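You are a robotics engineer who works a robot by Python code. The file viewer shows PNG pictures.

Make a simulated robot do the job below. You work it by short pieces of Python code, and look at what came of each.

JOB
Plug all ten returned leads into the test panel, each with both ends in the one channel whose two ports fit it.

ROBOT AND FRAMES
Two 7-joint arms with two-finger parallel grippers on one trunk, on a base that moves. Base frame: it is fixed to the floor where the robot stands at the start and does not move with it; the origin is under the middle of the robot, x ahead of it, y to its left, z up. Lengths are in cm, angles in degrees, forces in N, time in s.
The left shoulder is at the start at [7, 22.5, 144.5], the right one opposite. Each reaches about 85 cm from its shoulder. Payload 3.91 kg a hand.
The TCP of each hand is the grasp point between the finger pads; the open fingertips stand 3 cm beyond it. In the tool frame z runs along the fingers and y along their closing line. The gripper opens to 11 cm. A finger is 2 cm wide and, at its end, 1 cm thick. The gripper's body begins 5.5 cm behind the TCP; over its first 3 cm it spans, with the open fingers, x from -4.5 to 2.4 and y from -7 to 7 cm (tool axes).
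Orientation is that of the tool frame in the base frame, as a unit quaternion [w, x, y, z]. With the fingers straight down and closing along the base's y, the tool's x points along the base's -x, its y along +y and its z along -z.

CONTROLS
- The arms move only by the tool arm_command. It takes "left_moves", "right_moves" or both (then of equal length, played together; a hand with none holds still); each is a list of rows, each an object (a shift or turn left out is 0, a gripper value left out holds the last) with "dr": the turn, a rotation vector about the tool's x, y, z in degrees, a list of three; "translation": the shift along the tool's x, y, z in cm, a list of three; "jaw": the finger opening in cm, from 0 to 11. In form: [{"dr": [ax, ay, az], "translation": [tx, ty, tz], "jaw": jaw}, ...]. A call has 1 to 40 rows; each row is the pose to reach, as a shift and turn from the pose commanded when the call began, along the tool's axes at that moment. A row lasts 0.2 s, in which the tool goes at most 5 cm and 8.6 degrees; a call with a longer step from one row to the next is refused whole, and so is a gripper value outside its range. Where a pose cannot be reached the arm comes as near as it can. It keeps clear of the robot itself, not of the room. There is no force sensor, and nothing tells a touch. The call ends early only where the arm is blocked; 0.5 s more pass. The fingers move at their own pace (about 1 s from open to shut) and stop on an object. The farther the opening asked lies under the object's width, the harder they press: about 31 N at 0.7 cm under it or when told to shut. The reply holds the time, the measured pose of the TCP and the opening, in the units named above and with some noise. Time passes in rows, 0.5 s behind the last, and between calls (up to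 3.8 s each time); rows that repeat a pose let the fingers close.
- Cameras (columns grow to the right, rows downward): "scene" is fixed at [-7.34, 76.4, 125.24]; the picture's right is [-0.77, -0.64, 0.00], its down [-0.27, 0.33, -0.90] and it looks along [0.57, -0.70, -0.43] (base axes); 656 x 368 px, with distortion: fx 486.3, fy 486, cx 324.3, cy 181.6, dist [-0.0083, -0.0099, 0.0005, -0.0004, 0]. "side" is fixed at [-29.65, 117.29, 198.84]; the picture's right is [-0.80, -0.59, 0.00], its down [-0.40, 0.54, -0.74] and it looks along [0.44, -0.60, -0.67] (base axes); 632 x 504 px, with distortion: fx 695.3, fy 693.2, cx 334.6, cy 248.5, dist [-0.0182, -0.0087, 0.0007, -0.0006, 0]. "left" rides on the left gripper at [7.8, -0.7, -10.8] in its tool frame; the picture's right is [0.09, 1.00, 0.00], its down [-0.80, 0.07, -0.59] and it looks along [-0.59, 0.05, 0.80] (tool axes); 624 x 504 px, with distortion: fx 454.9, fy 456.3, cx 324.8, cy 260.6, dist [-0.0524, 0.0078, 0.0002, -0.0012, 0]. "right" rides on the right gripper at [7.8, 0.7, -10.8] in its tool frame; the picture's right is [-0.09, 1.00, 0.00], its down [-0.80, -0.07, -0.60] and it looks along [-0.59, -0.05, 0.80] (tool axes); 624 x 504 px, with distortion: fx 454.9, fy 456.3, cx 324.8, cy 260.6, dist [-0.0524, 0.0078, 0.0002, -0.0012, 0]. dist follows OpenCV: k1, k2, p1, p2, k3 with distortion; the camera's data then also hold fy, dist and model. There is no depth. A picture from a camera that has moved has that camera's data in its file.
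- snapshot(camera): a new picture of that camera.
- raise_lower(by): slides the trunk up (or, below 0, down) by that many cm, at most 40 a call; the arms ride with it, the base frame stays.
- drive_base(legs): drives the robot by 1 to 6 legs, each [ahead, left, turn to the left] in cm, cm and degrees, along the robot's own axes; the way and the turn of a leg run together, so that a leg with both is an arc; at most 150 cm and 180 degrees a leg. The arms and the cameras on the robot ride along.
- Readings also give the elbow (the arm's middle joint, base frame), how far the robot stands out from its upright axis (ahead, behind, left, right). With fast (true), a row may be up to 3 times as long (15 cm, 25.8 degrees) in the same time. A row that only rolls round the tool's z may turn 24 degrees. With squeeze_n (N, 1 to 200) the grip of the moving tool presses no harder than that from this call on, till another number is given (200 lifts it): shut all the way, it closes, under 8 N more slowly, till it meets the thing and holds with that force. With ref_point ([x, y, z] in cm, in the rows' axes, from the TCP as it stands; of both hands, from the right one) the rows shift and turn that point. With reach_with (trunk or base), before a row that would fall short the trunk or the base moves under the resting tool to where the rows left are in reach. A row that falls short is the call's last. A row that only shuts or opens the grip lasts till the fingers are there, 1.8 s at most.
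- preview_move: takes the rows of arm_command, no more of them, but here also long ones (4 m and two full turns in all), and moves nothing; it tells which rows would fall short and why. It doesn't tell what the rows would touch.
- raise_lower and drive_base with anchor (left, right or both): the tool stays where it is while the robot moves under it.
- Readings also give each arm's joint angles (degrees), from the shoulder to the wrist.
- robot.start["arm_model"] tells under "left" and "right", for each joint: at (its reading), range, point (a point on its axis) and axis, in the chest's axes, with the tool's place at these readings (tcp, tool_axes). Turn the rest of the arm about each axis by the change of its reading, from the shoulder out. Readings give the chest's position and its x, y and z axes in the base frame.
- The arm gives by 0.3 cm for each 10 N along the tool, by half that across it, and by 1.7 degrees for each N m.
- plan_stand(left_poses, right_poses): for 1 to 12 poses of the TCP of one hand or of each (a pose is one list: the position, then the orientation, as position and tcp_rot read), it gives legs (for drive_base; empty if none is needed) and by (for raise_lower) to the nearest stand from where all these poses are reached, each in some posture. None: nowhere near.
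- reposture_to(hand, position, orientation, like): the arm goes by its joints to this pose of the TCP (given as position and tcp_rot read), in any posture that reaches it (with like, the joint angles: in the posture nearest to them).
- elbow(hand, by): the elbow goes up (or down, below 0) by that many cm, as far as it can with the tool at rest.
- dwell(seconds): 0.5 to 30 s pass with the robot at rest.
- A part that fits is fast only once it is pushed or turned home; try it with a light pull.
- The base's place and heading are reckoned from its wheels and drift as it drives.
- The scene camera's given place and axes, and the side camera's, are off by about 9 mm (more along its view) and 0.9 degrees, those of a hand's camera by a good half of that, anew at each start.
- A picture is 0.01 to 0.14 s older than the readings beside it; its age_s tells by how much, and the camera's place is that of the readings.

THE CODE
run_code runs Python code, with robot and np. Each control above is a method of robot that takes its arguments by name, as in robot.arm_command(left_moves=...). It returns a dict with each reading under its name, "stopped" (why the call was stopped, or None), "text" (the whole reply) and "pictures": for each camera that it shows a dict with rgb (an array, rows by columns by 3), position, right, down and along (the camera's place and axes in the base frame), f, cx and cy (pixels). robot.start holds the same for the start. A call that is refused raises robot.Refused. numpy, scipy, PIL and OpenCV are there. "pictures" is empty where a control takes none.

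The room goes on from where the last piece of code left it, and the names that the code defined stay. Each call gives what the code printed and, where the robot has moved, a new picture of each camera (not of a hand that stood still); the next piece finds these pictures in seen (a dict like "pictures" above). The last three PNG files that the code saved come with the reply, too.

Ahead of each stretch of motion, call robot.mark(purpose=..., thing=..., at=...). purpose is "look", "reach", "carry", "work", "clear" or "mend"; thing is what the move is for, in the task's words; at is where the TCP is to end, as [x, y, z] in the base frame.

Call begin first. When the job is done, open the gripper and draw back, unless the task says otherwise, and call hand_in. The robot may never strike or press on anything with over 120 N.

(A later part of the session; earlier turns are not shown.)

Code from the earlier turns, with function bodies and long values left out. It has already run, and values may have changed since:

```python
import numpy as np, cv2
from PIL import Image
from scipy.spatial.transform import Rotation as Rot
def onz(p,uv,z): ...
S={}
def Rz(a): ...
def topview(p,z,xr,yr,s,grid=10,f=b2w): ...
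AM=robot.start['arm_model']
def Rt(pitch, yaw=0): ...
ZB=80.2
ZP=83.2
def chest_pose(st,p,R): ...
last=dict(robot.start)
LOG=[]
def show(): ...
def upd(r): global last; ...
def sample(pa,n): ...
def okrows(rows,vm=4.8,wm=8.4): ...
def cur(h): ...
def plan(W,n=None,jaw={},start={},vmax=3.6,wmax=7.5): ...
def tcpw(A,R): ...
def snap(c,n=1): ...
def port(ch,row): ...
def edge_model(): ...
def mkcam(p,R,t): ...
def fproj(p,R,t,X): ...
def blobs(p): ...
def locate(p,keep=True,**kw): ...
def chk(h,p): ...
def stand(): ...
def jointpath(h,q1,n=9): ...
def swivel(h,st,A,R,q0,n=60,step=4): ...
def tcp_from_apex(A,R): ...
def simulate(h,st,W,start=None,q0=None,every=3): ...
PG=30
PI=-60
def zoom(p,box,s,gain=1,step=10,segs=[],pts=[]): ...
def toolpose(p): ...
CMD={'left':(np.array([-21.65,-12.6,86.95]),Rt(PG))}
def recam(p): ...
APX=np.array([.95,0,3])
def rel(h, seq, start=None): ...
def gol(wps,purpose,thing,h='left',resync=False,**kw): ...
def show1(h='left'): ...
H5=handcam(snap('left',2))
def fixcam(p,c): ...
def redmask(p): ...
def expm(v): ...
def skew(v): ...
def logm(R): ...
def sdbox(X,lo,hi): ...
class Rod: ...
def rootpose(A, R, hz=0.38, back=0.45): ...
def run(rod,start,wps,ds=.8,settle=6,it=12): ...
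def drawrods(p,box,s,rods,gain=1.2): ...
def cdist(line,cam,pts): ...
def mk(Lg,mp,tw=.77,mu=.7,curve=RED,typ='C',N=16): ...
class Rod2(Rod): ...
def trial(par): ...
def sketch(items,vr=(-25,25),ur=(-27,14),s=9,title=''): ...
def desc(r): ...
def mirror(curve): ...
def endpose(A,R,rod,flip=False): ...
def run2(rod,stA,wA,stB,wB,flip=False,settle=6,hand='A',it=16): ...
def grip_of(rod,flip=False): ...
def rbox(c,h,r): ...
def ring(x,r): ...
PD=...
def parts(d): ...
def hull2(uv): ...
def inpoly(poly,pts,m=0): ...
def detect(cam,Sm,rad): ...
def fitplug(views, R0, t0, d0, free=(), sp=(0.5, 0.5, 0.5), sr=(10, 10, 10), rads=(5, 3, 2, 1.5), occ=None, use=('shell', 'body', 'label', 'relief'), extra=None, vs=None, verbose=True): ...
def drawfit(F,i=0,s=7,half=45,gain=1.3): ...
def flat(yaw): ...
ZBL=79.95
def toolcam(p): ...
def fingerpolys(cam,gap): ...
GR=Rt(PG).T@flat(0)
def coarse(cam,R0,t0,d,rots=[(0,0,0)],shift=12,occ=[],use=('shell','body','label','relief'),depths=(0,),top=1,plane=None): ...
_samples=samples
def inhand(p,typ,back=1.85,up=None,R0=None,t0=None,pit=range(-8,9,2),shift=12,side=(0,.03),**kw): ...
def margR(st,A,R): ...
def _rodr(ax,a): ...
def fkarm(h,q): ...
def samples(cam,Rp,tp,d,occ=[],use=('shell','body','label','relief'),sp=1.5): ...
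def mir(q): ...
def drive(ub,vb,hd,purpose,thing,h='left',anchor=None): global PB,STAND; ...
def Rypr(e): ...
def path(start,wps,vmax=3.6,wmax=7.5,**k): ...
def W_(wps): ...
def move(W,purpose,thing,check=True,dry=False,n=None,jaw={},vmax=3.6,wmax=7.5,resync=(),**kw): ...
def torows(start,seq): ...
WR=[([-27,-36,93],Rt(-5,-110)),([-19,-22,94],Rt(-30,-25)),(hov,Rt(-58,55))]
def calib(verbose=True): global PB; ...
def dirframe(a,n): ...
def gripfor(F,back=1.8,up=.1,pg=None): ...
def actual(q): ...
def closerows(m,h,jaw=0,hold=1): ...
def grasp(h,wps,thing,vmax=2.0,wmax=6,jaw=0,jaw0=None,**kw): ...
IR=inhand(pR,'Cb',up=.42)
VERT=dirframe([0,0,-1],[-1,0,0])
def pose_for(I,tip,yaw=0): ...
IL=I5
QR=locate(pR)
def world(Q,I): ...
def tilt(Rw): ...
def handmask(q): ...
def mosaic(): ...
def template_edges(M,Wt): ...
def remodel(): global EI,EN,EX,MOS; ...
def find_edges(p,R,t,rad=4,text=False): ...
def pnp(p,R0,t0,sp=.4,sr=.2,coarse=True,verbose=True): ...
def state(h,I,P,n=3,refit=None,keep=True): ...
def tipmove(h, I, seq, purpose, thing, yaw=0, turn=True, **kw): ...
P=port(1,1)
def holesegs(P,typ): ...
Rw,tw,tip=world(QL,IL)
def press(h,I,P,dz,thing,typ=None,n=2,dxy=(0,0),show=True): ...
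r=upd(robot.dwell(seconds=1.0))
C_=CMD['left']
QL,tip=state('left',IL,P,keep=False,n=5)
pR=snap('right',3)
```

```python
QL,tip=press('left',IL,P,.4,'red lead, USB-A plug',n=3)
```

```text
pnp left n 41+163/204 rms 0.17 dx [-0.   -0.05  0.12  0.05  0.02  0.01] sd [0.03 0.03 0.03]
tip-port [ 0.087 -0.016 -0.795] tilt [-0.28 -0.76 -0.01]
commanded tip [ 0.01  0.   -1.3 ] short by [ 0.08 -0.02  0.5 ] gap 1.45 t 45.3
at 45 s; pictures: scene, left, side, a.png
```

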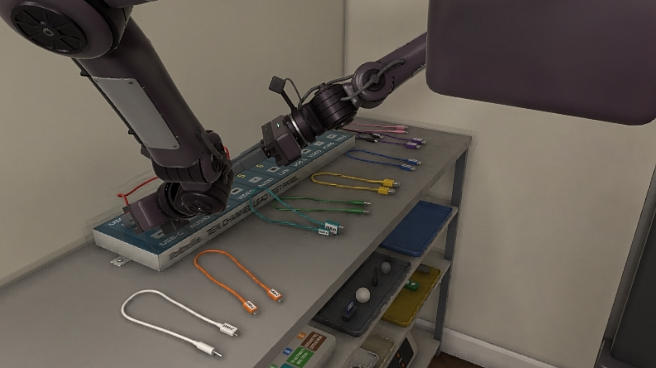

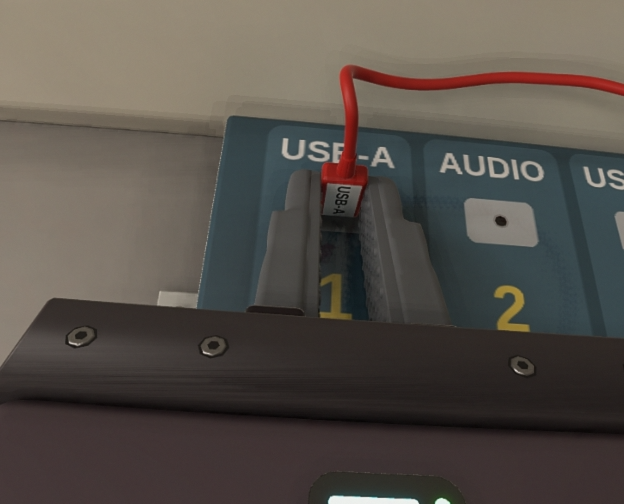

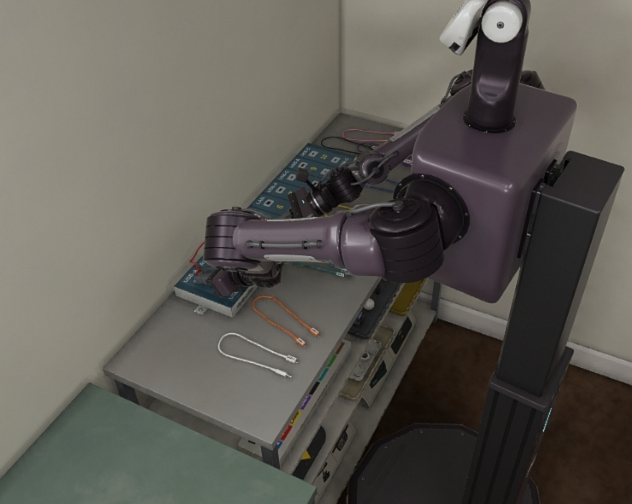

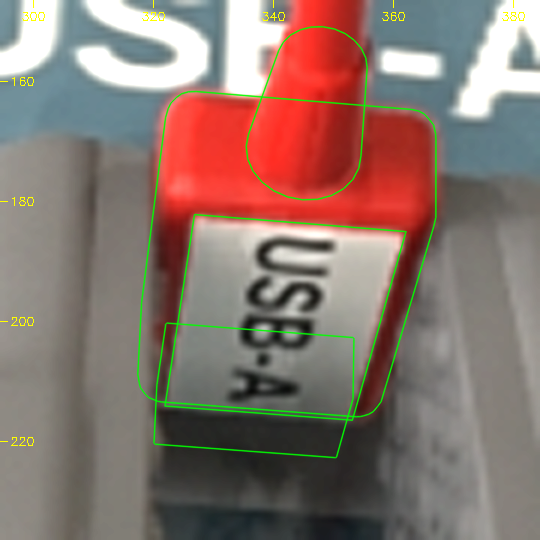

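```python
QL,tip=press('left',IL,P,.4,'red lead, USB-A plug',n=3)
I=inhand(QL,'A',R0=IL['R'],t0=IL['t'],shift=0,rads=(2,1.5),use=('body','label','relief'))
```

```text
pnp left n 41+164/205 rms 0.18 dx [ 0.06 -0.03  0.03  0.07 -0.03 -0.05] sd [0.03 0.03 0.03]
tip-port [ 0.094 -0.018 -0.819] tilt [-0.22 -1.2   0.2 ]
commanded tip [ 0.01  0.   -1.7 ] short by [ 0.08 -0.02  0.88] gap 1.45 t 46.2
fit n 121 chi 0.46 dx [ 0.07  0.   -0.03 -0.13 -0.01  0.11] sd [0.05 0.01 0.03 0.43 0.2  0.24] {}
in hand: front/side/up [1.906 0.015 0.219] rot [-0.76 -0.21  0.18] tip [2.694 0.017 0.221] coarse 0.000 None
at 46 s; pictures: scene, side, a.png
```

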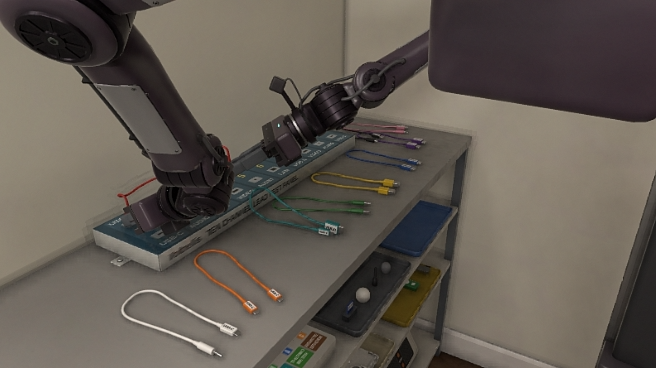

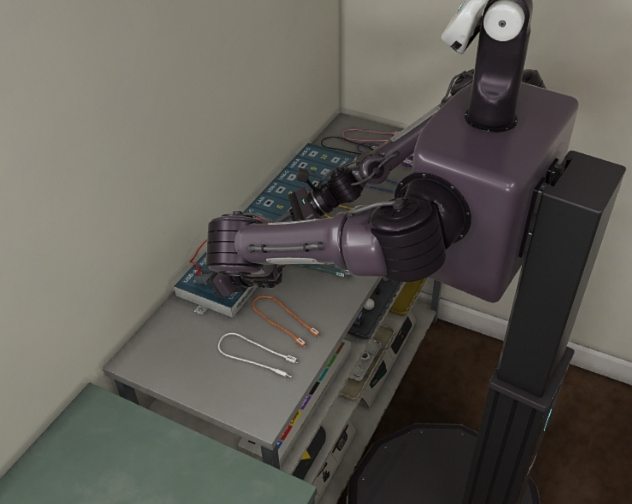

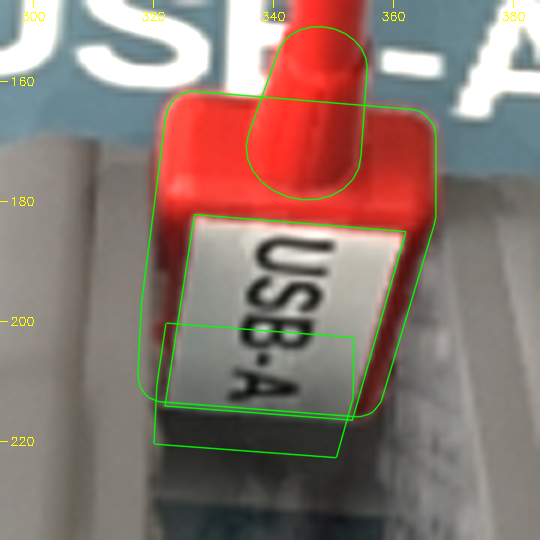

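```python
QL,tip=press('left',IL,P,-1.08,'red lead, USB-A plug',n=3,dxy=(.06,0))
```

```text
pnp left n 41+163/204 rms 0.18 dx [-0.   -0.1   0.04  0.03 -0.08  0.  ] sd [0.03 0.03 0.03]
tip-port [ 0.081 -0.016 -0.818] tilt [-0.2   0.08 -0.24]
commanded tip [ 0.07  0.   -0.62] short by [ 0.01 -0.02 -0.2 ] gap 1.45 t 47.1
at 47 s; pictures: scene, side, a.png
```

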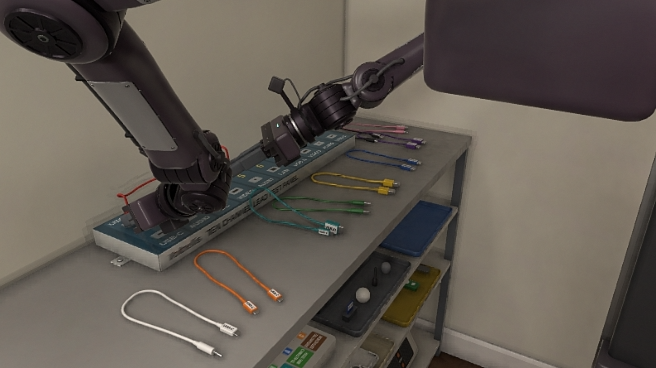

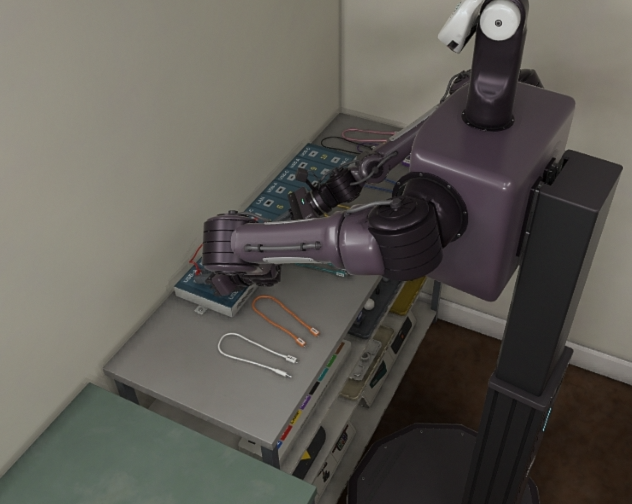

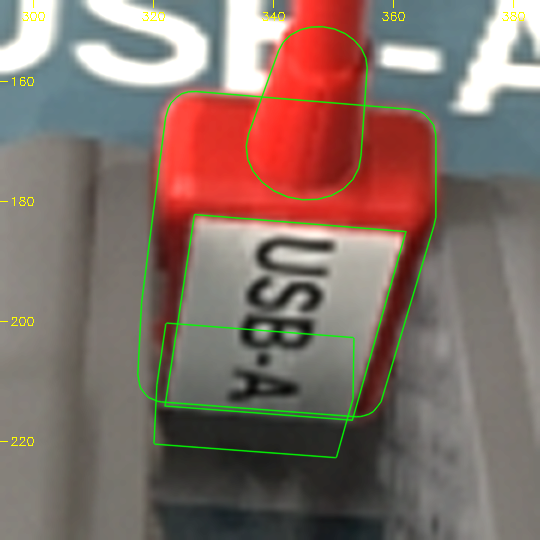

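```python
def scaled(d,k): return {a:(b*k if a not in('round','tf') else b) for a,b in d.items()}
SEAT={'A':dict(Q=QL,I=IL)}
for k in('A','C','Cb'): PD[k]=scaled(PD[k],.991)
IR=inhand(pR,'Cb',R0=IR['R'],t0=IR['t'],shift=3,pit=(0,))
def release_and(h,W,purpose,thing,jaw=3.0,vmax=3.0,wmax=7,jaws={},**kw):
    W={k:W_(w) for k,w in W.items()}; m=plan(W,None,jaws,CMD,vmax,wmax); z={'translation':[0,0,0],'dr':[0,0,0]}
    for k in m: m[k].insert(0,dict(z,jaw=jaw) if k==h+'_moves' else dict(z))
    tx=robot.preview_move(**m)['text']
    if 'every row is in reach' not in tx or 'short' in tx: print(tx); raise RuntimeError('not moved')
    k=list(W)[0]; robot.mark(purpose=purpose,thing=thing,at=tcpw(*W[k][-1])); r=upd(robot.arm_command(**m,**kw))
    if r['stopped']: print('STOPPED',r['text'])
    for k in W: CMD[k]=W[k][-1]; show1(k)
P=port(1,0); CMD['right']=actual(QR); hv=pose_for(IR,P+[-.35,0,.75]); a0=CMD['left'][0]
release_and('left',{'right':[([-2,-8,90],Rt(PI,22)),hv],'left':[(a0+[-3,.3,1.2],Rt(PI)),([-1,8,90],Rt(PI,-20)),([-5,14,92],Rt(PI,-45))]},'carry','red lead, USB-C plug',vmax=2.4,wmax=6)
QR,tip=state('right',IR,P); pL=snap('left',3); QL=locate(pL)
Rw,tw,tip=world(QR,IR)
Image.fromarray(np.hstack([drawfit(dict(views=[Q],R=Rw,ts=[tw],d=PD['Cb']),0,s_,h_,1.6) for Q,s_,h_ in((QR,7,45),(QL,9,35))])).save('a.png')
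```

```text
fit n 60 chi 0.61 dx [ 0.   -0.01  0.01  0.13 -0.98  0.27] sd [0.19 0.03 0.09 0.83 1.07 0.66] {}
in hand: front/side/up [ 1.675 -0.01   0.406] rot [-0.12 -0.03  0.07] tip [ 2.291 -0.009  0.407] coarse 0.129 (0, 0, 0)
right apex [ 0.03 -0.26 86.1 ] ypr [  0.2 -60.   -0.3] cmd [ 0.06 -0.01 86.24] gap 1.07 q [41, 5, -97, 68, 36, -54, -118] elbow [-35. -28. 109.] t 51.2 zc 132.31
left apex [-5.18 13.8  91.84] ypr [-44.  -59.8  -1. ] cmd [-5. 14. 92.] gap 3.05 q [87, 67, -145, 104, 26, 0, -105] elbow [-34.  44. 130.] t 51.2 zc 132.31
pnp right n 118+348/466 rms 0.16 dx [ 0.13  0.17 -0.06 -0.12 -0.04 -0.01] sd [0.01 0.01 0.01]
tip-port [-0.234 -0.148  0.534] tilt [-0.34 -0.02  0.01]
pnp left n 86+7/93 rms 0.10 dx [ 0.07  0.13  0.09  0.06  0.03 -0.03] sd [0.05 0.03 0.07]
at 51 s; pictures: scene, right, left, side, a.png
```

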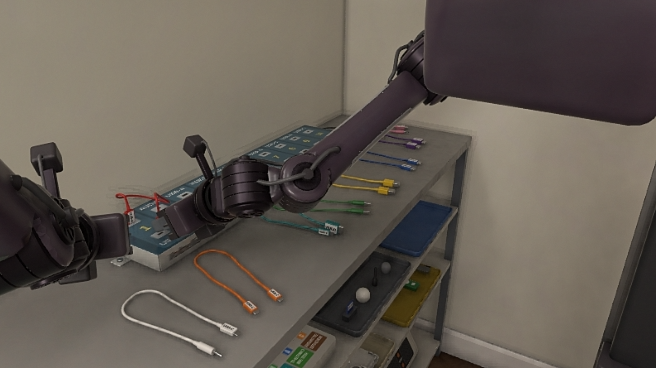

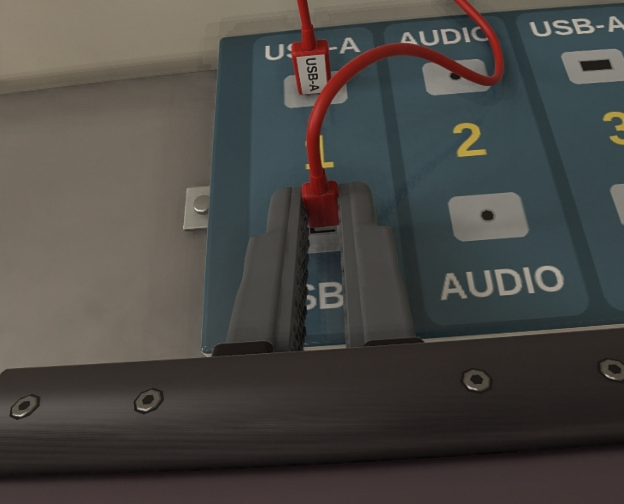

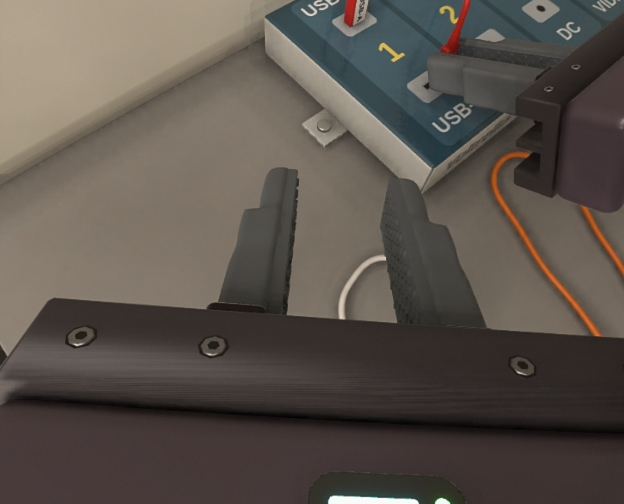

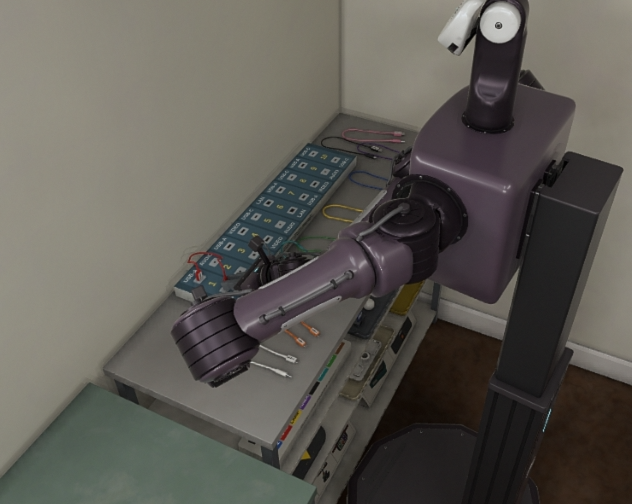

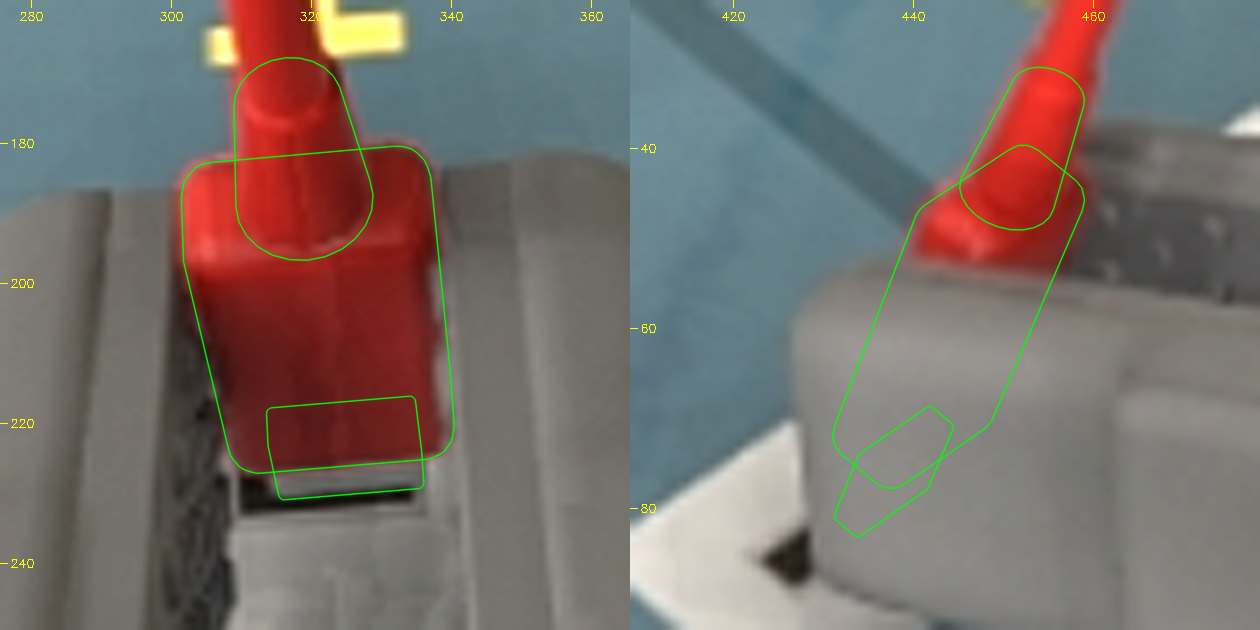

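```python
def samples(cam,Rp,tp,d,occ=[],use=('shell','body','label','relief'),sp=1.5):
    out=_samples(cam,Rp,tp,d,occ,use,sp); hs=list(cam.get('hands',[]))
    if cam.get('gap') is not None: hs.append((np.eye(3),np.zeros(3),cam['gap']))
    H,Wd=cam['rgb'].shape[:2]; out=[s for s in out if 3<s[4][0]<Wd-4 and 3<s[4][1]<H-4]
    if not out: return out
    P=parts(d); X=np.array([P[s[0]][s[1]]*(1-s[3])+P[s[0]][s[2]]*s[3] for s in out])@Rp.T+tp; ok=np.ones(len(X),bool)
    if cam.get('floor') is not None: ok&=X[:,2]>cam['floor']
    for R,t,gap in hs:
        Xl=(X-t)@R; c=(cam['position']-t)@R; D=c-Xl; D/=np.linalg.norm(D,axis=1)[:,None]; own=np.linalg.norm(c-[7.8,0,-10.8])<3; m=0 if own else .1
        for k in np.arange(0,14,.12):
            Y=Xl+D*k; ay=np.abs(Y[:,1])
            ok&=~((np.abs(Y[:,0])<1.03+m)&(Y[:,2]<3.08+m)&(Y[:,2]>-6)&(ay>gap/2-.03-m)&(ay<gap/2+np.where(Y[:,2]>.6,1.15,1.7)))
            if not own: ok&=~((np.abs(Y[:,0])<2.5)&(Y[:,2]<-5.3)&(Y[:,2]>-11)&(ay<5.8))
    return [s for s,o in zip(out,ok) if o]
def handocc(Q):
    A,R=actual(Q); return (R,A-R@APX,Q['read'][Q['cam']+'_finger_gap'])
def stereo(Q,I,others,sd_depth=.15,draw=True,rads=(2.5,1.5,1.5),vs=.03):
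    Rw,tw,tip=world(Q,I); V=[dict(q,hands=[handocc(Q)],floor=ZP+.1) for q in [Q]+others]; A,R=actual(Q); t=A-R@APX
    F=fitplug(V,Rw,tw,I['d'],sp=(sd_depth,.1,sd_depth),sr=(1,1.5,1),rads=rads,vs=vs,extra=lambda Rp,tp,d:[(R.T@(tp-Rp[:,0]*1.4-t))[1]/.03])
    J=dict(I); J['R']=R.T@F['R']; J['t']=R.T@(F['ts'][0]-t); J['tip']=J['t']+J['R'][:,0]*I['d']['l']
    print('stereo in hand',(GR.T@(J['t']-APX)).round(3),'rot',np.degrees(Rot.from_matrix(GR.T@J['R']).as_rotvec()).round(2),'tip change',(GR.T@(J['tip']-I['tip'])).round(3))
    if draw: Image.fromarray(np.hstack([drawfit(F,i,s_,h_,1.6) for i,(s_,h_) in enumerate([(6,45)]+[(9,30)]*len(others))])).save('a.png')
    return J
J=stereo(QR,IR,[QL])
SP=port(1,1)
V=[dict(QR,floor=ZP+.1),dict(QL,floor=ZP+.1)]
F=fitplug(V,VERT,SP+[0,0,.1],PD['A'],sp=(.2,.1,.1),sr=(1,1,1),rads=(3,2,1.5),vs=.03,use=('body','label','relief')); print('seated A',F['t']-SP,tilt(F['R']))
Image.fromarray(np.hstack([drawfit(F,0,7,40),drawfit(F,1,8,35)])).save('b.png')
```

```text
fit n 78 chi 0.44 dx [-0.04  0.01  0.01 -0.42  0.52 -0.03] sd [0.05 0.02 0.03 0.77 0.35 0.42] {}
stereo in hand [ 1.632 -0.005  0.418] rot [-0.54  0.49  0.04] tip change [-0.043  0.004  0.006]
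fit n 220 chi 0.58 dx [ 0.04 -0.   -0.04 -0.11  0.38  0.12] sd [0.04 0.03 0.03 0.4  0.27 0.21] {}
seated A [0.036 0.004 0.055] [-0.116 -0.384  0.107]
at 51 s; pictures: a.png, b.png
```

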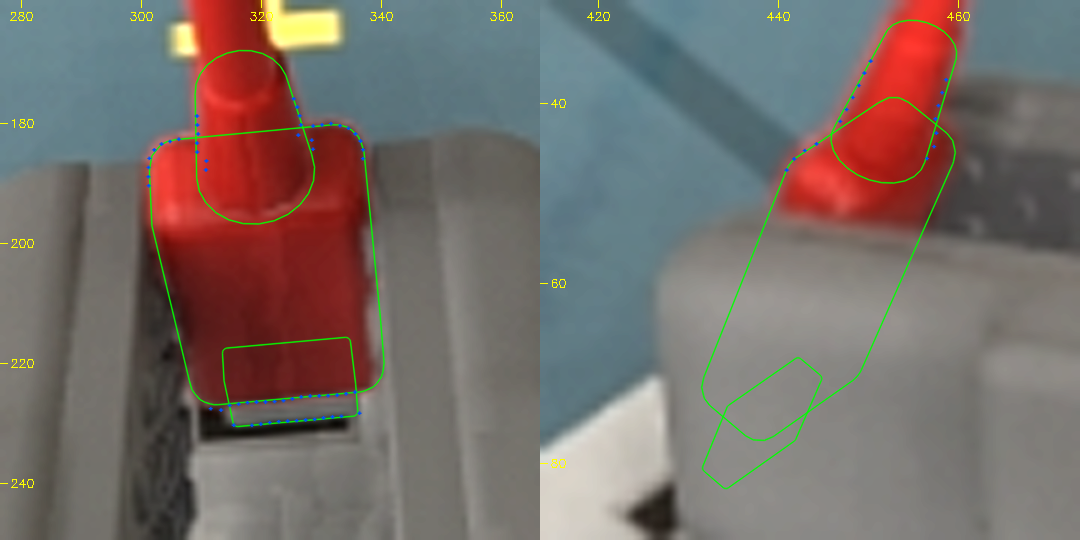

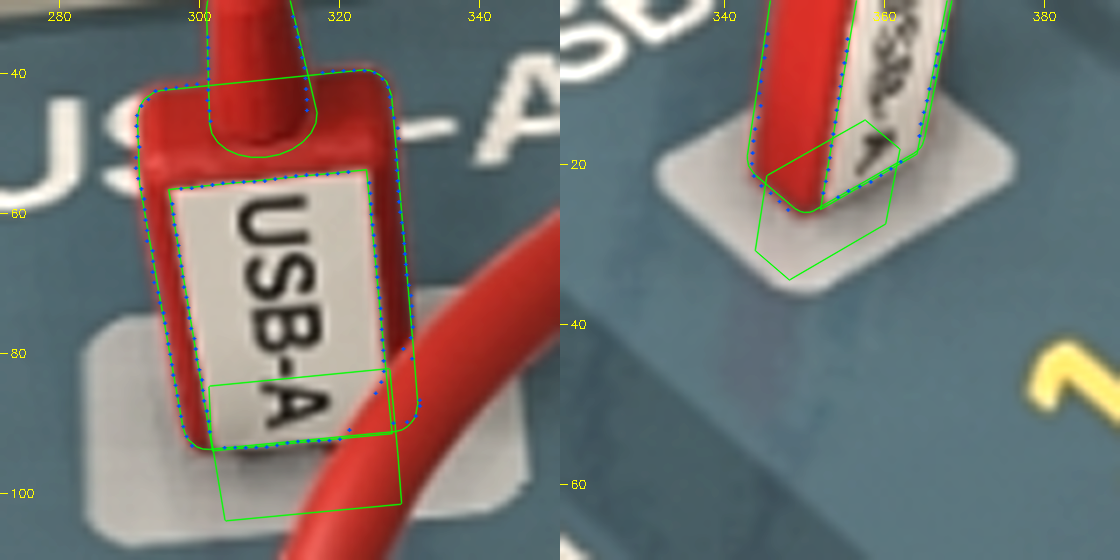

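```python
IR=J
def engage(h,I,P,thing,Q,yaw=0,depth=.3,turn=True):
    Rw,tw,tip=world(Q,I); d=tip-P; seq=[P+[d[0]*.35-.05,d[1]*.2,.2+.35*max(d[2]-.3,0)],P+[-.07,0,.17],P+[-.03,0,.08],P+[0,0,0],P+[0,0,-depth/2],P+[0,0,-depth]]
    if np.linalg.norm(d)<.45: seq=seq[1:]
    CMD[h]=actual(Q); tipmove(h,I,seq,'work',thing,yaw,turn)
    C_=CMD[h]; Q,tip=state(h,I,P,keep=False); CMD[h]=C_; Rw,tw,tip=world(Q,I)
    Image.fromarray(drawfit(dict(views=[Q],R=Rw,ts=[tw],d=I['d']),0,7,45,2.0)).save('a.png'); return Q,tip
QR,tip=engage('right',IR,P,'red lead, USB-C plug',QR)
```

```text
pnp right n 106+341/447 rms 0.17 dx [ 0.13  0.13 -0.   -0.09  0.02 -0.05] sd [0.01 0.01 0.02]
tip-port [0.014 0.073 0.004] tilt [ 0.13 -0.65 -0.13]
at 53 s; pictures: scene, right, side, a.png
```

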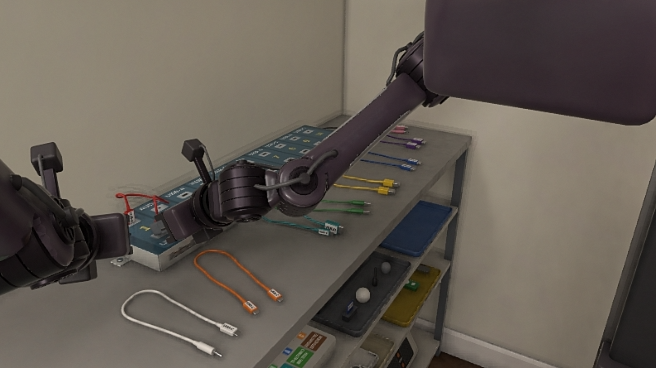

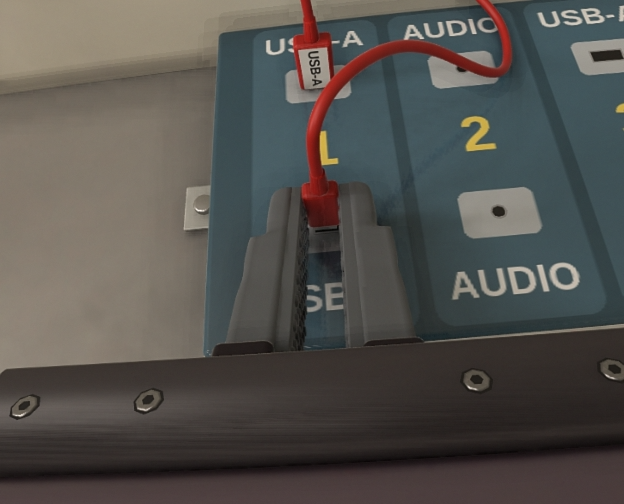

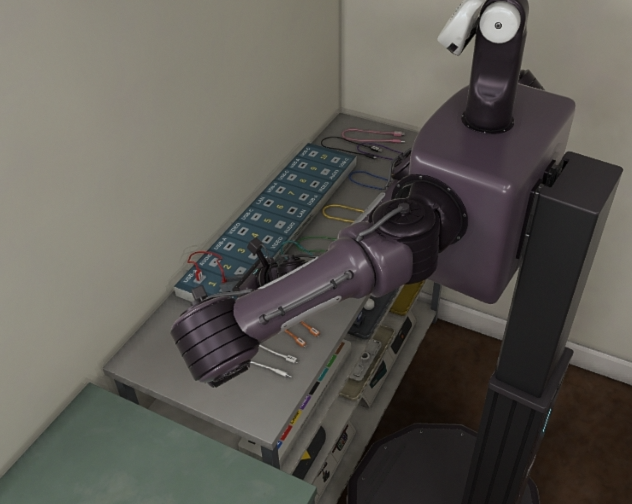

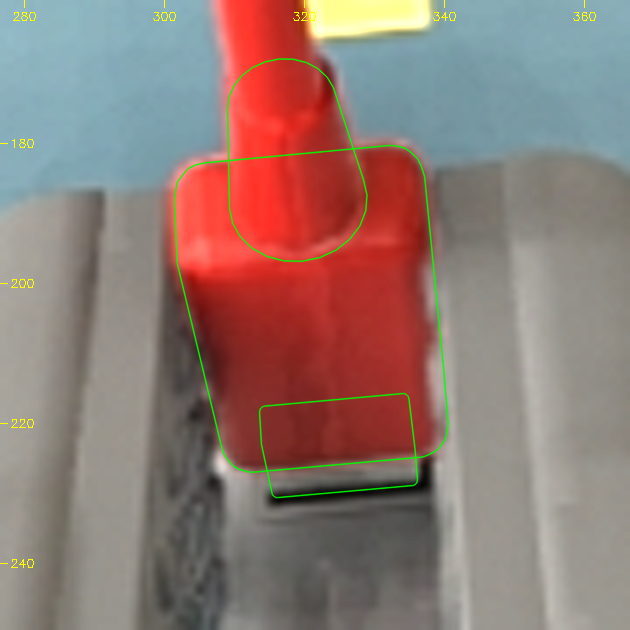

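```python
robot.mark(purpose='work',thing='red lead, USB-C plug',at=tcpw(CMD['right'][0]+[0,-.07,-.3],CMD['right'][1]))
rel('right',[([0,-.03,.28],None),([0,-.07,.28],None),([0,-.07,.2],None),([0,-.07,-.05],None),([0,-.07,-.3],None)])
def look(h,I,P,s=7):
    C_=CMD[h]; Q,tip=state(h,I,P,keep=False); CMD[h]=C_; Rw,tw,tip=world(Q,I); ct=C_[0]+C_[1]@(I['tip']-APX); print('commanded tip',(ct-P).round(2),'short by',(tip-ct).round(2),'gap',last[h+'_finger_gap'],'t',last['t'])
    Image.fromarray(drawfit(dict(views=[Q],R=Rw,ts=[tw],d=I['d']),0,s,42,2.0)).save('a.png'); return Q,tip
QR,tip=look('right',IR,P)
```

```text
pnp right n 103+337/440 rms 0.16 dx [ 0.06  0.16 -0.06 -0.09 -0.08  0.03] sd [0.01 0.01 0.02]
tip-port [ 0.017  0.045 -0.146] tilt [ 0.33 -0.92 -0.11]
commanded tip [ 0.   -0.07 -0.6 ] short by [0.02 0.11 0.45] gap 1.07 t 53.8
at 54 s; pictures: scene, side, a.png
```

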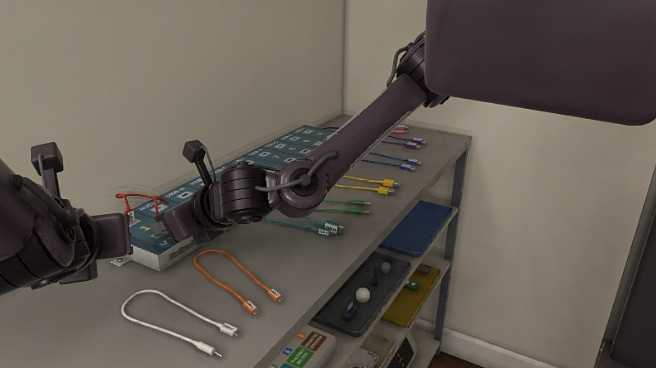

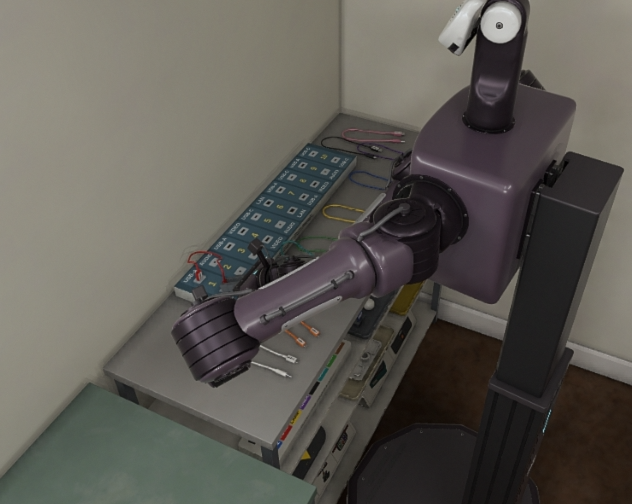

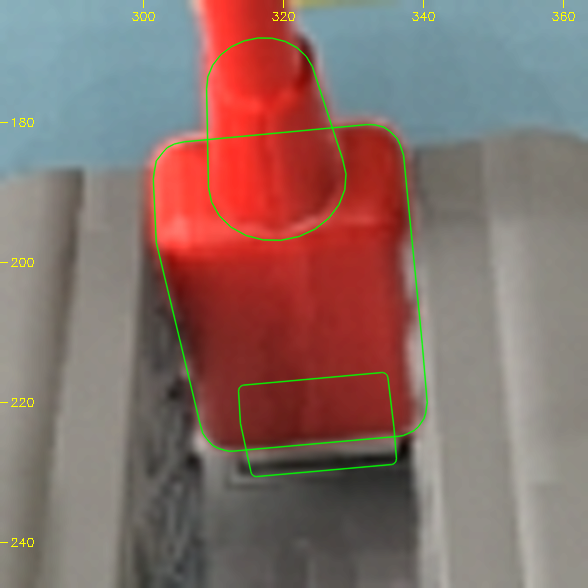

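```python
QR,tip=press('right',IR,P,.7,'red lead, USB-C plug',n=4,dxy=(0,.05))
```

```text
pnp right n 101+330/431 rms 0.16 dx [ 0.02  0.07  0.03 -0.04 -0.03 -0.01] sd [0.01 0.01 0.01]
tip-port [ 0.027  0.03  -0.495] tilt [ 0.14 -1.11 -0.25]
commanded tip [ 0.   -0.02 -1.3 ] short by [0.03 0.05 0.81] gap 1.07 t 54.9
at 55 s; pictures: scene, right, side, a.png
```

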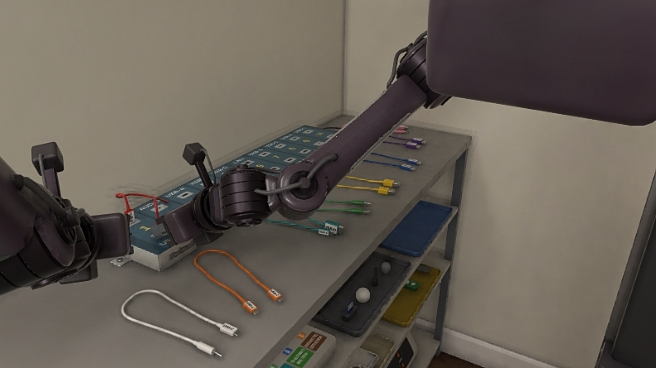

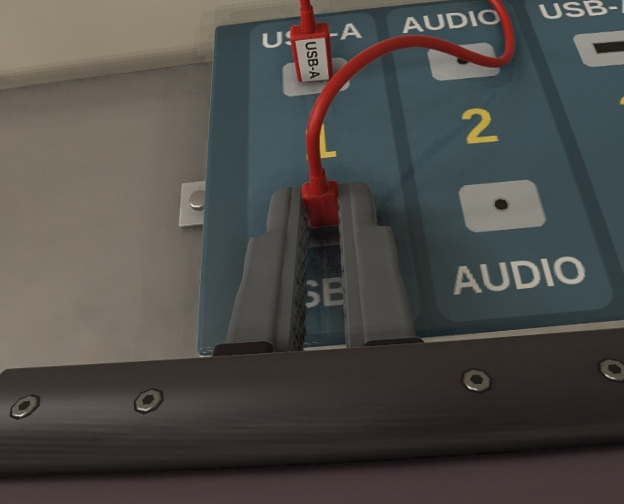

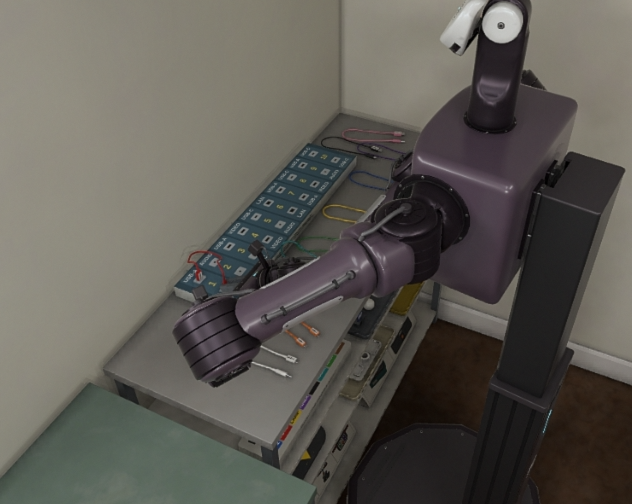

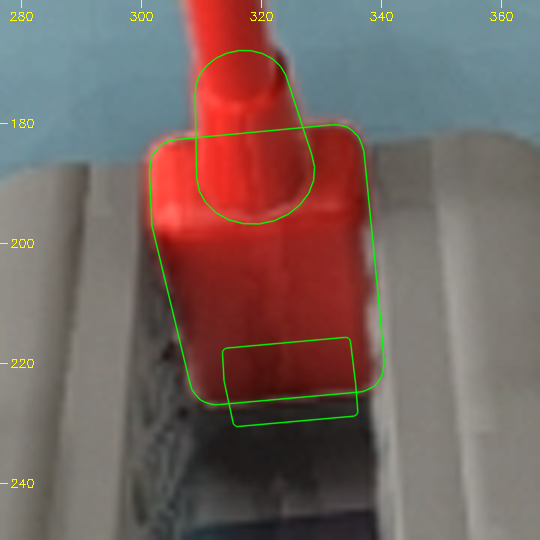

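```python
robot.mark(purpose='work',thing='red lead, USB-C plug',at=tcpw(CMD['right'][0]+[0,0,.98],CMD['right'][1]))
rel('right',[([0,0,-.15],None),([0,0,-.15],None),([0,0,.4],None),([.02,.03,.8],None),([.02,.03,.98],None)])
QR,tip=look('right',IR,P); print(actual(QR)[0]-P)
```

```text
pnp right n 100+321/421 rms 0.17 dx [ 0.    0.16 -0.   -0.1  -0.12 -0.03] sd [0.01 0.01 0.02]
tip-port [ 0.019  0.03  -0.498] tilt [-0.06 -0.18 -0.15]
commanded tip [ 0.02  0.01 -0.32] short by [-0.    0.02 -0.18] gap 1.07 t 56.0
[0.444 0.02  1.748]
at 56 s; pictures: scene, side, a.png
```

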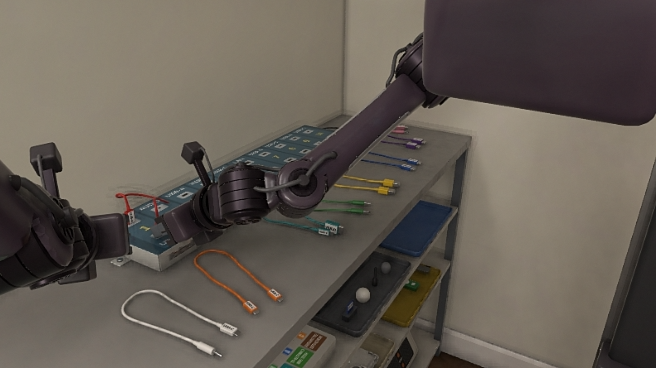

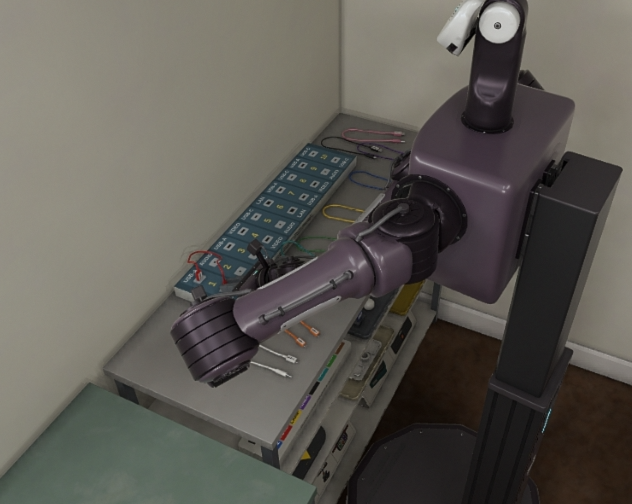

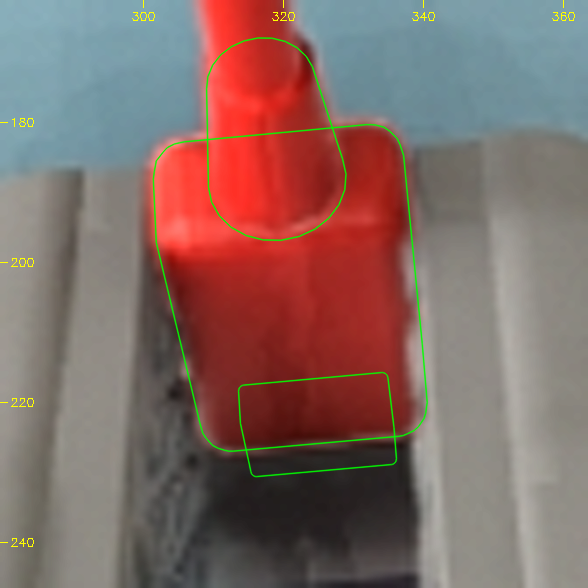

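```python
def track(h,st,start,wps,q0,wm=0.,wts=None,pw=5,out=None):
    q=np.array(q0,float); pa=path(start,W_(wps)); n=int(pa[0][-1]*3+3); lo,hi=np.array(AM[h]['range']).T; Wi=np.diag(1/np.array(wts if wts is not None else [1]*7,float)); worst=(99,0)
    for A,R,_ in sample(pa,n):
        p,Rr=chest_pose(st,tcp_from_apex(A,R),R)
        for k in range(4):
            t,Rc,P,Ax=fkarm(h,q); e=np.r_[p-t,20*logm(Rr@Rc.T)]; J=np.vstack([np.cross(Ax,t-P).T,20*Ax.T]); Ji=Wi@J.T@np.linalg.inv(J@Wi@J.T+.5*np.eye(6)); dq=Ji@e
            if wm and k==0: s=(q-(lo+hi)/2)/((hi-lo)/2); dq+=(np.eye(7)-Ji@J)@(-wm*np.sign(s)*np.abs(s)**pw)
            q=np.clip(q+np.degrees(dq),lo,hi)
        t,Rc,P,Ax=fkarm(h,q); P=P@Rz(st[2]).T+[st[0],st[1],st[3]]
        if out is not None: out.append((q.copy(),P,np.linalg.norm(p-t),np.minimum(q-lo,hi-q).min(),A,R))
    return q,P
st=stand(); a3_=lambda *x:np.array(x,float)
cases=[('left',(a3_(-10.3,-2,115.5),Rt(-45)),[([-3,0,104],Rt(-55)),([6,0,91],Rt(PI)),([7,0,86.8],Rt(PI))],[135,12,-118,130,-72,-16,30],[79,14,-135,78,-14,-57,-32]),
('right',(a3_(-3,-14,91),Rt(PI,40)),[([-2,-8,90],Rt(PI,22)),([0,0,86.2],Rt(PI))],[52,49,-94,96,3,-8,-116],[41,5,-97,68,36,-54,-118]),
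('left',(a3_(7.5,0,85),Rt(PI)),[([4.5,.3,86.2],Rt(PI)),([-1,8,90],Rt(PI,-20)),([-5,14,92],Rt(PI,-45))],[75,14,-134,73,-7,-57,-38],[87,67,-145,104,26,0,-105]),
('right',(a3_(-35,-45,87.5),Rt(0,174)),WR,[-18,-5,28,121,18,-104,-46],[52,46,-98,102,-2,-7,-124])]
for h,s0,w,q0,q1 in cases:
    print(h,'true',q1)
    for wm,pw in((0,5),(.03,1),(.1,3),(.3,9)): print('   ',wm,pw,track(h,st,s0,w,q0,wm,pw=pw)[0].round(0))
q=recam(dict(S['right'],cam='right',read=robot.start,stand=0))
print('bench corner',onz(q,[(220.8,247.0)],80.1))
Image.fromarray(np.hstack([zoom(fixcam(S['scene'],'scene'),(325,90,485,170),5,1.4)])).save('a.png')
Image.fromarray(zoom(q,(170,20,330,360),3,1.5)).save('b.png')
```

```text
left true [79, 14, -135, 78, -14, -57, -32]
    0 5 [  85.    2. -147.   75.  -27.  -52.   -6.]
    0.03 1 [  84.    3. -146.   75.  -26.  -53.   -8.]
    0.1 3 [  81.   10. -139.   76.  -19.  -56.  -23.]
    0.3 9 [  78.   13. -135.   76.  -15.  -57.  -31.]
right true [41, 5, -97, 68, 36, -54, -118]
    0 5 [  41.    5.  -97.   67.   35.  -54. -118.]
    0.03 1 [  40.    5.  -96.   67.   36.  -53. -119.]
    0.1 3 [  41.    5.  -97.   67.   35.  -54. -117.]
    0.3 9 [  41.    5.  -97.   67.   35.  -54. -117.]
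left true [87, 67, -145, 104, 26, 0, -105]
    0 5 [  87.   66. -147.  103.   28.    0. -104.]
    0.03 1 [  87.   66. -146.  103.   27.    0. -105.]
    0.1 3 [  78.   70. -134.  104.   22.    2. -109.]
    0.3 9 [  66.   73. -118.  104.   16.    3. -112.]
right true [52, 46, -98, 102, -2, -7, -124]
    0 5 [  50.   46.  -95.  101.   -4.   -6. -125.]
    0.03 1 [  44.   46.  -87.  101.   -7.   -7. -128.]
    0.1 3 [  43.   46.  -86.  101.   -8.   -7. -128.]
    0.3 9 [  45.   46.  -88.  101.   -7.   -7. -127.]
bench corner [[-29.38  -86.376  80.1  ]]
at 56 s; pictures: a.png, b.png
```

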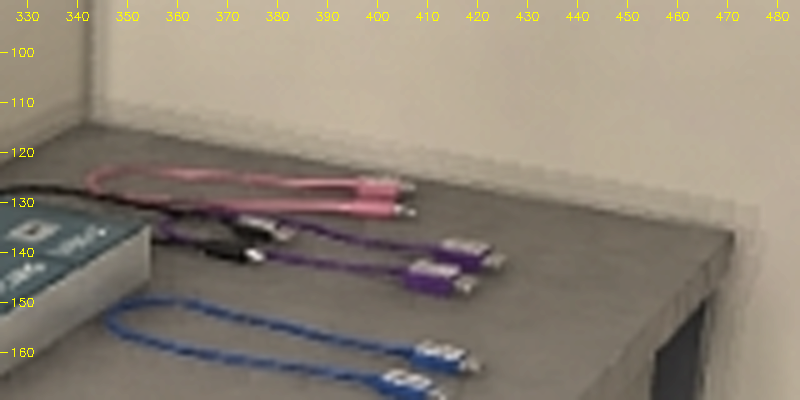

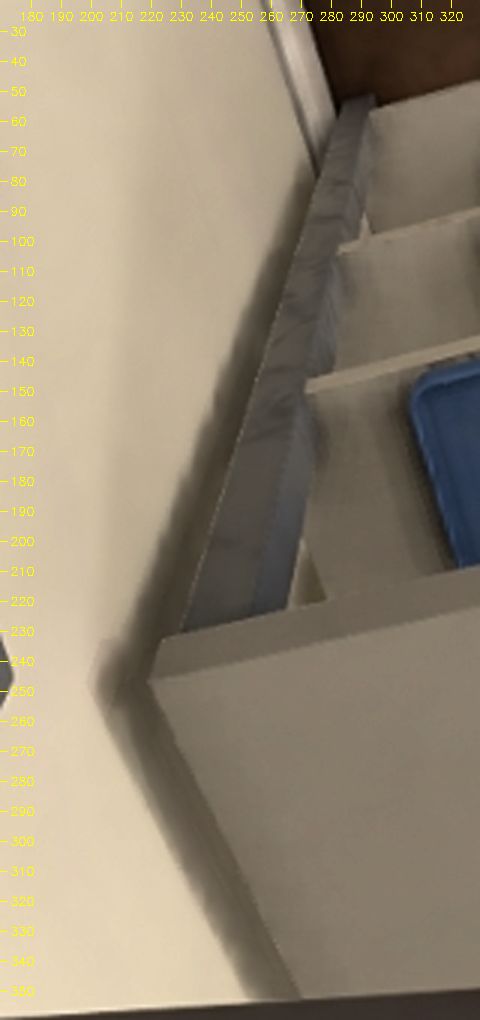

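```python
HP=np.array([[x,y,z] for x in(-2.3,2.4) for y in(-5.7,5.7) for z in(-5.5,-10)]+[[-4.5,y,z] for y in(-2,2) for z in(-6,-10)]+[[x,y,z] for x in(6.5,10.3) for y in(-2.5,2.5) for z in(-10,-14)]+[[x,y,3] for x in(-1,1) for y in(-2.8,2.8)])
def spheres(P,A,R):
    t=A-R@APX; C=[P[1],P[2],(P[2]+P[3])/2,P[3],P[3]*.67+P[4]*.33,P[3]*.33+P[4]*.67,P[4],P[5],P[6],t-R[:,2]*11.5]; r=[8,6.5,6,7,5.5,5,5.5,5,4.2,4]
    return np.r_[C,HP@R.T+t],np.r_[r,np.zeros(len(HP))]
def emu(st,W,q0=None,start=None,tag='',quiet=False):
    q0=q0 or {h:last[h+'_joint angles'] for h in('left','right')}; start=start or CMD; O={}; q1=dict(q0); s1=dict(start)
    for h in('left','right'):
        O[h]=[]; w=W.get(h) or [start[h]]; q1[h],P=track(h,st,start[h],w,q0[h],.1,pw=15,out=O[h]); s1[h]=W_(w)[-1]
    txt=tag
    for h in W:
        Sx=[spheres(o[1],o[4],o[5]) for o in O[h]]; vmin=min((C[:,1]-r).min() for C,r in Sx); umax=max((C[:,0]+r).max() for C,r in Sx)
        txt+=' | %s err %.1f m %2.0f v>%.0f u<%.1f q%s elb%s'%(h[0],max(o[2] for o in O[h]),min(o[3] for o in O[h]),vmin,umax,q1[h].round().astype(int).tolist(),O[h][-1][1][3].round().astype(int).tolist())
    dm=99
    for x in np.linspace(0,1,15):
        (C1,r1),(C2,r2)=[spheres(*[O[h][int(x*(len(O[h])-1))][k] for k in(1,4,5)]) for h in('left','right')]
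        dm=min(dm,(np.linalg.norm(C1[:,None]-C2[None],axis=2)-r1[:,None]-r2[None]).min())
    if not quiet: print(txt,'| apart %.1f'%dm)
    return q1,s1
def ride(st0,st1,s):
    R=Rz(st1[2]-st0[2]); return {h:(R@(A-[st0[0],st0[1],st0[3]])+[st1[0],st1[1],st1[3]],R@Ro) for h,(A,Ro) in s.items()}
o=[topview(fixcam(S[c],c),ZB+.6,(-27,-17),(-4,16),30,grid=2,f=lambda X:X) for c in('scene','side')]
o.append(topview(H5,ZBL+.65,(-27,-17),(-4,16),30,grid=2,f=lambda X:X)); Image.fromarray(np.vstack([np.hstack(o[:2]),np.hstack([o[2],o[2]*0])])).save('a.png')
st=stand(); a0=CMD['right'][0]
W1={'left':[([-14,9,95],Rt(-20,-25)),([-21,0,86],Rt(PG,-17))],'right':[(a0+[-3,-.3,1.2],Rt(PI)),([-12,-12,91],Rt(PI,25)),([-24,-24,94],Rt(PI,50))]}
q,s=emu(st,W1,tag='to orange')
q,s=emu(st,{'left':[([-22.3,.2,80.1],Rt(PG,-17))]},q,s,'down')
q,s=emu(st,{'left':[([-22,0,86],Rt(25,-15)),([-21,0,102],Rt(-10,-5)),([-18,-1,116],Rt(-35))]},q,s,'lift')
q,s=emu(st,{'right':[([-14,0,89],Rt(PI,55))]},q,s,'take')
qh,sh=q,s
for st1 in[(-59,-36,-22,132.4),(-59,-42,-12,132.4),(-59,-33,-28,128)]:
    s=ride(st,st1,sh); print(st1,{h:v[0].round(0) for h,v in s.items()}); v=-57.6
    q,s=emu(st1,{'left':[([-3,v+2,104],Rt(-55,-8)),([7,v,87],Rt(PI))],'right':[([-12,v-8,91],Rt(PI,15)),([-5,v-13,90],Rt(PI,10))]},qh,s,'far')
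    q,s=emu(st1,{'left':[([4,v,87],Rt(PI)),([-1,v+8,90],Rt(PI,-20)),([-5,v+14,92],Rt(PI,-45))],'right':[([0,v,86],Rt(PI))]},q,s,'near')
```

```text
to orange | l err 0.0 m  4 v>-11 u<-3.3 q[82, 7, -119, 73, -77, 26, -37] elb[-20, 18, 127] | r err 0.0 m 22 v>-63 u<-0.0 q[57, 87, -115, 122, 9, 12, -133] elb[-55, -56, 130] | apart 6.0
down | l err 0.0 m  8 v>-11 u<-4.5 q[76, 4, -124, 66, -71, 25, -38] elb[-21, 16, 124] | apart 16.9
lift | l err 0.0 m  3 v>-10 u<-5.7 q[133, 17, -104, 137, -80, -1, 34] elb[-27, 23, 152] | apart 16.8
take | r err 0.0 m 22 v>-63 u<-11.7 q[53, 38, -107, 101, 8, -13, -123] elb[-37, -45, 117] | apart 10.0
(-59, -36, -22, 132.4) {'left': array([-20., -45., 116.]), 'right': array([-16., -45.,  89.])}
far | l err 0.0 m  7 v>-63 u<7.0 q[70, -16, -138, 35, -47, -40, -1] elb[-24, -36, 121] | r err 0.0 m 38 v>-94 u<-4.5 q[56, 47, -99, 85, 8, -12, -106] elb[-52, -85, 120] | apart 3.7
near | l err 13.5 m  0 v>-63 u<6.4 q[83, 46, -144, 108, 35, -36, -95] elb[-17, -6, 128] | r err 0.0 m 45 v>-92 u<0.0 q[49, 22, -98, 73, 16, -32, -107] elb[-45, -76, 114] | apart 1.9
(-59, -42, -12, 132.4) {'left': array([-19., -44., 116.]), 'right': array([-15., -44.,  89.])}
far | l err 0.0 m  6 v>-63 u<7.0 q[72, -17, -138, 41, -41, -43, -7] elb[-24, -37, 122] | r err 0.0 m 33 v>-100 u<-4.5 q[51, 55, -100, 97, 16, -22, -107] elb[-48, -91, 121] | apart 3.7
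near | l err 8.6 m  0 v>-63 u<6.4 q[84, 44, -144, 106, 31, -27, -95] elb[-22, -7, 128] | r err 0.0 m 48 v>-98 u<0.0 q[46, 27, -98, 80, 24, -42, -108] elb[-40, -81, 113] | apart 1.9
(-59, -33, -28, 128) {'left': array([-21., -46., 112.]), 'right': array([-17., -47.,  85.])}
far | l err 0.0 m  7 v>-64 u<7.0 q[79, -12, -138, 45, -57, -38, 10] elb[-21, -36, 121] | r err 0.0 m 37 v>-91 u<-4.5 q[62, 44, -97, 85, -1, -8, -105] elb[-55, -83, 117] | apart 3.7
near | l err 18.4 m  0 v>-64 u<6.4 q[89, 54, -145, 117, 31, -41, -95] elb[-15, -4, 126] | r err 0.0 m 44 v>-89 u<0.0 q[55, 21, -97, 76, 7, -31, -104] elb[-47, -75, 111] | apart 1.9
at 56 s; pictures: a.png
```

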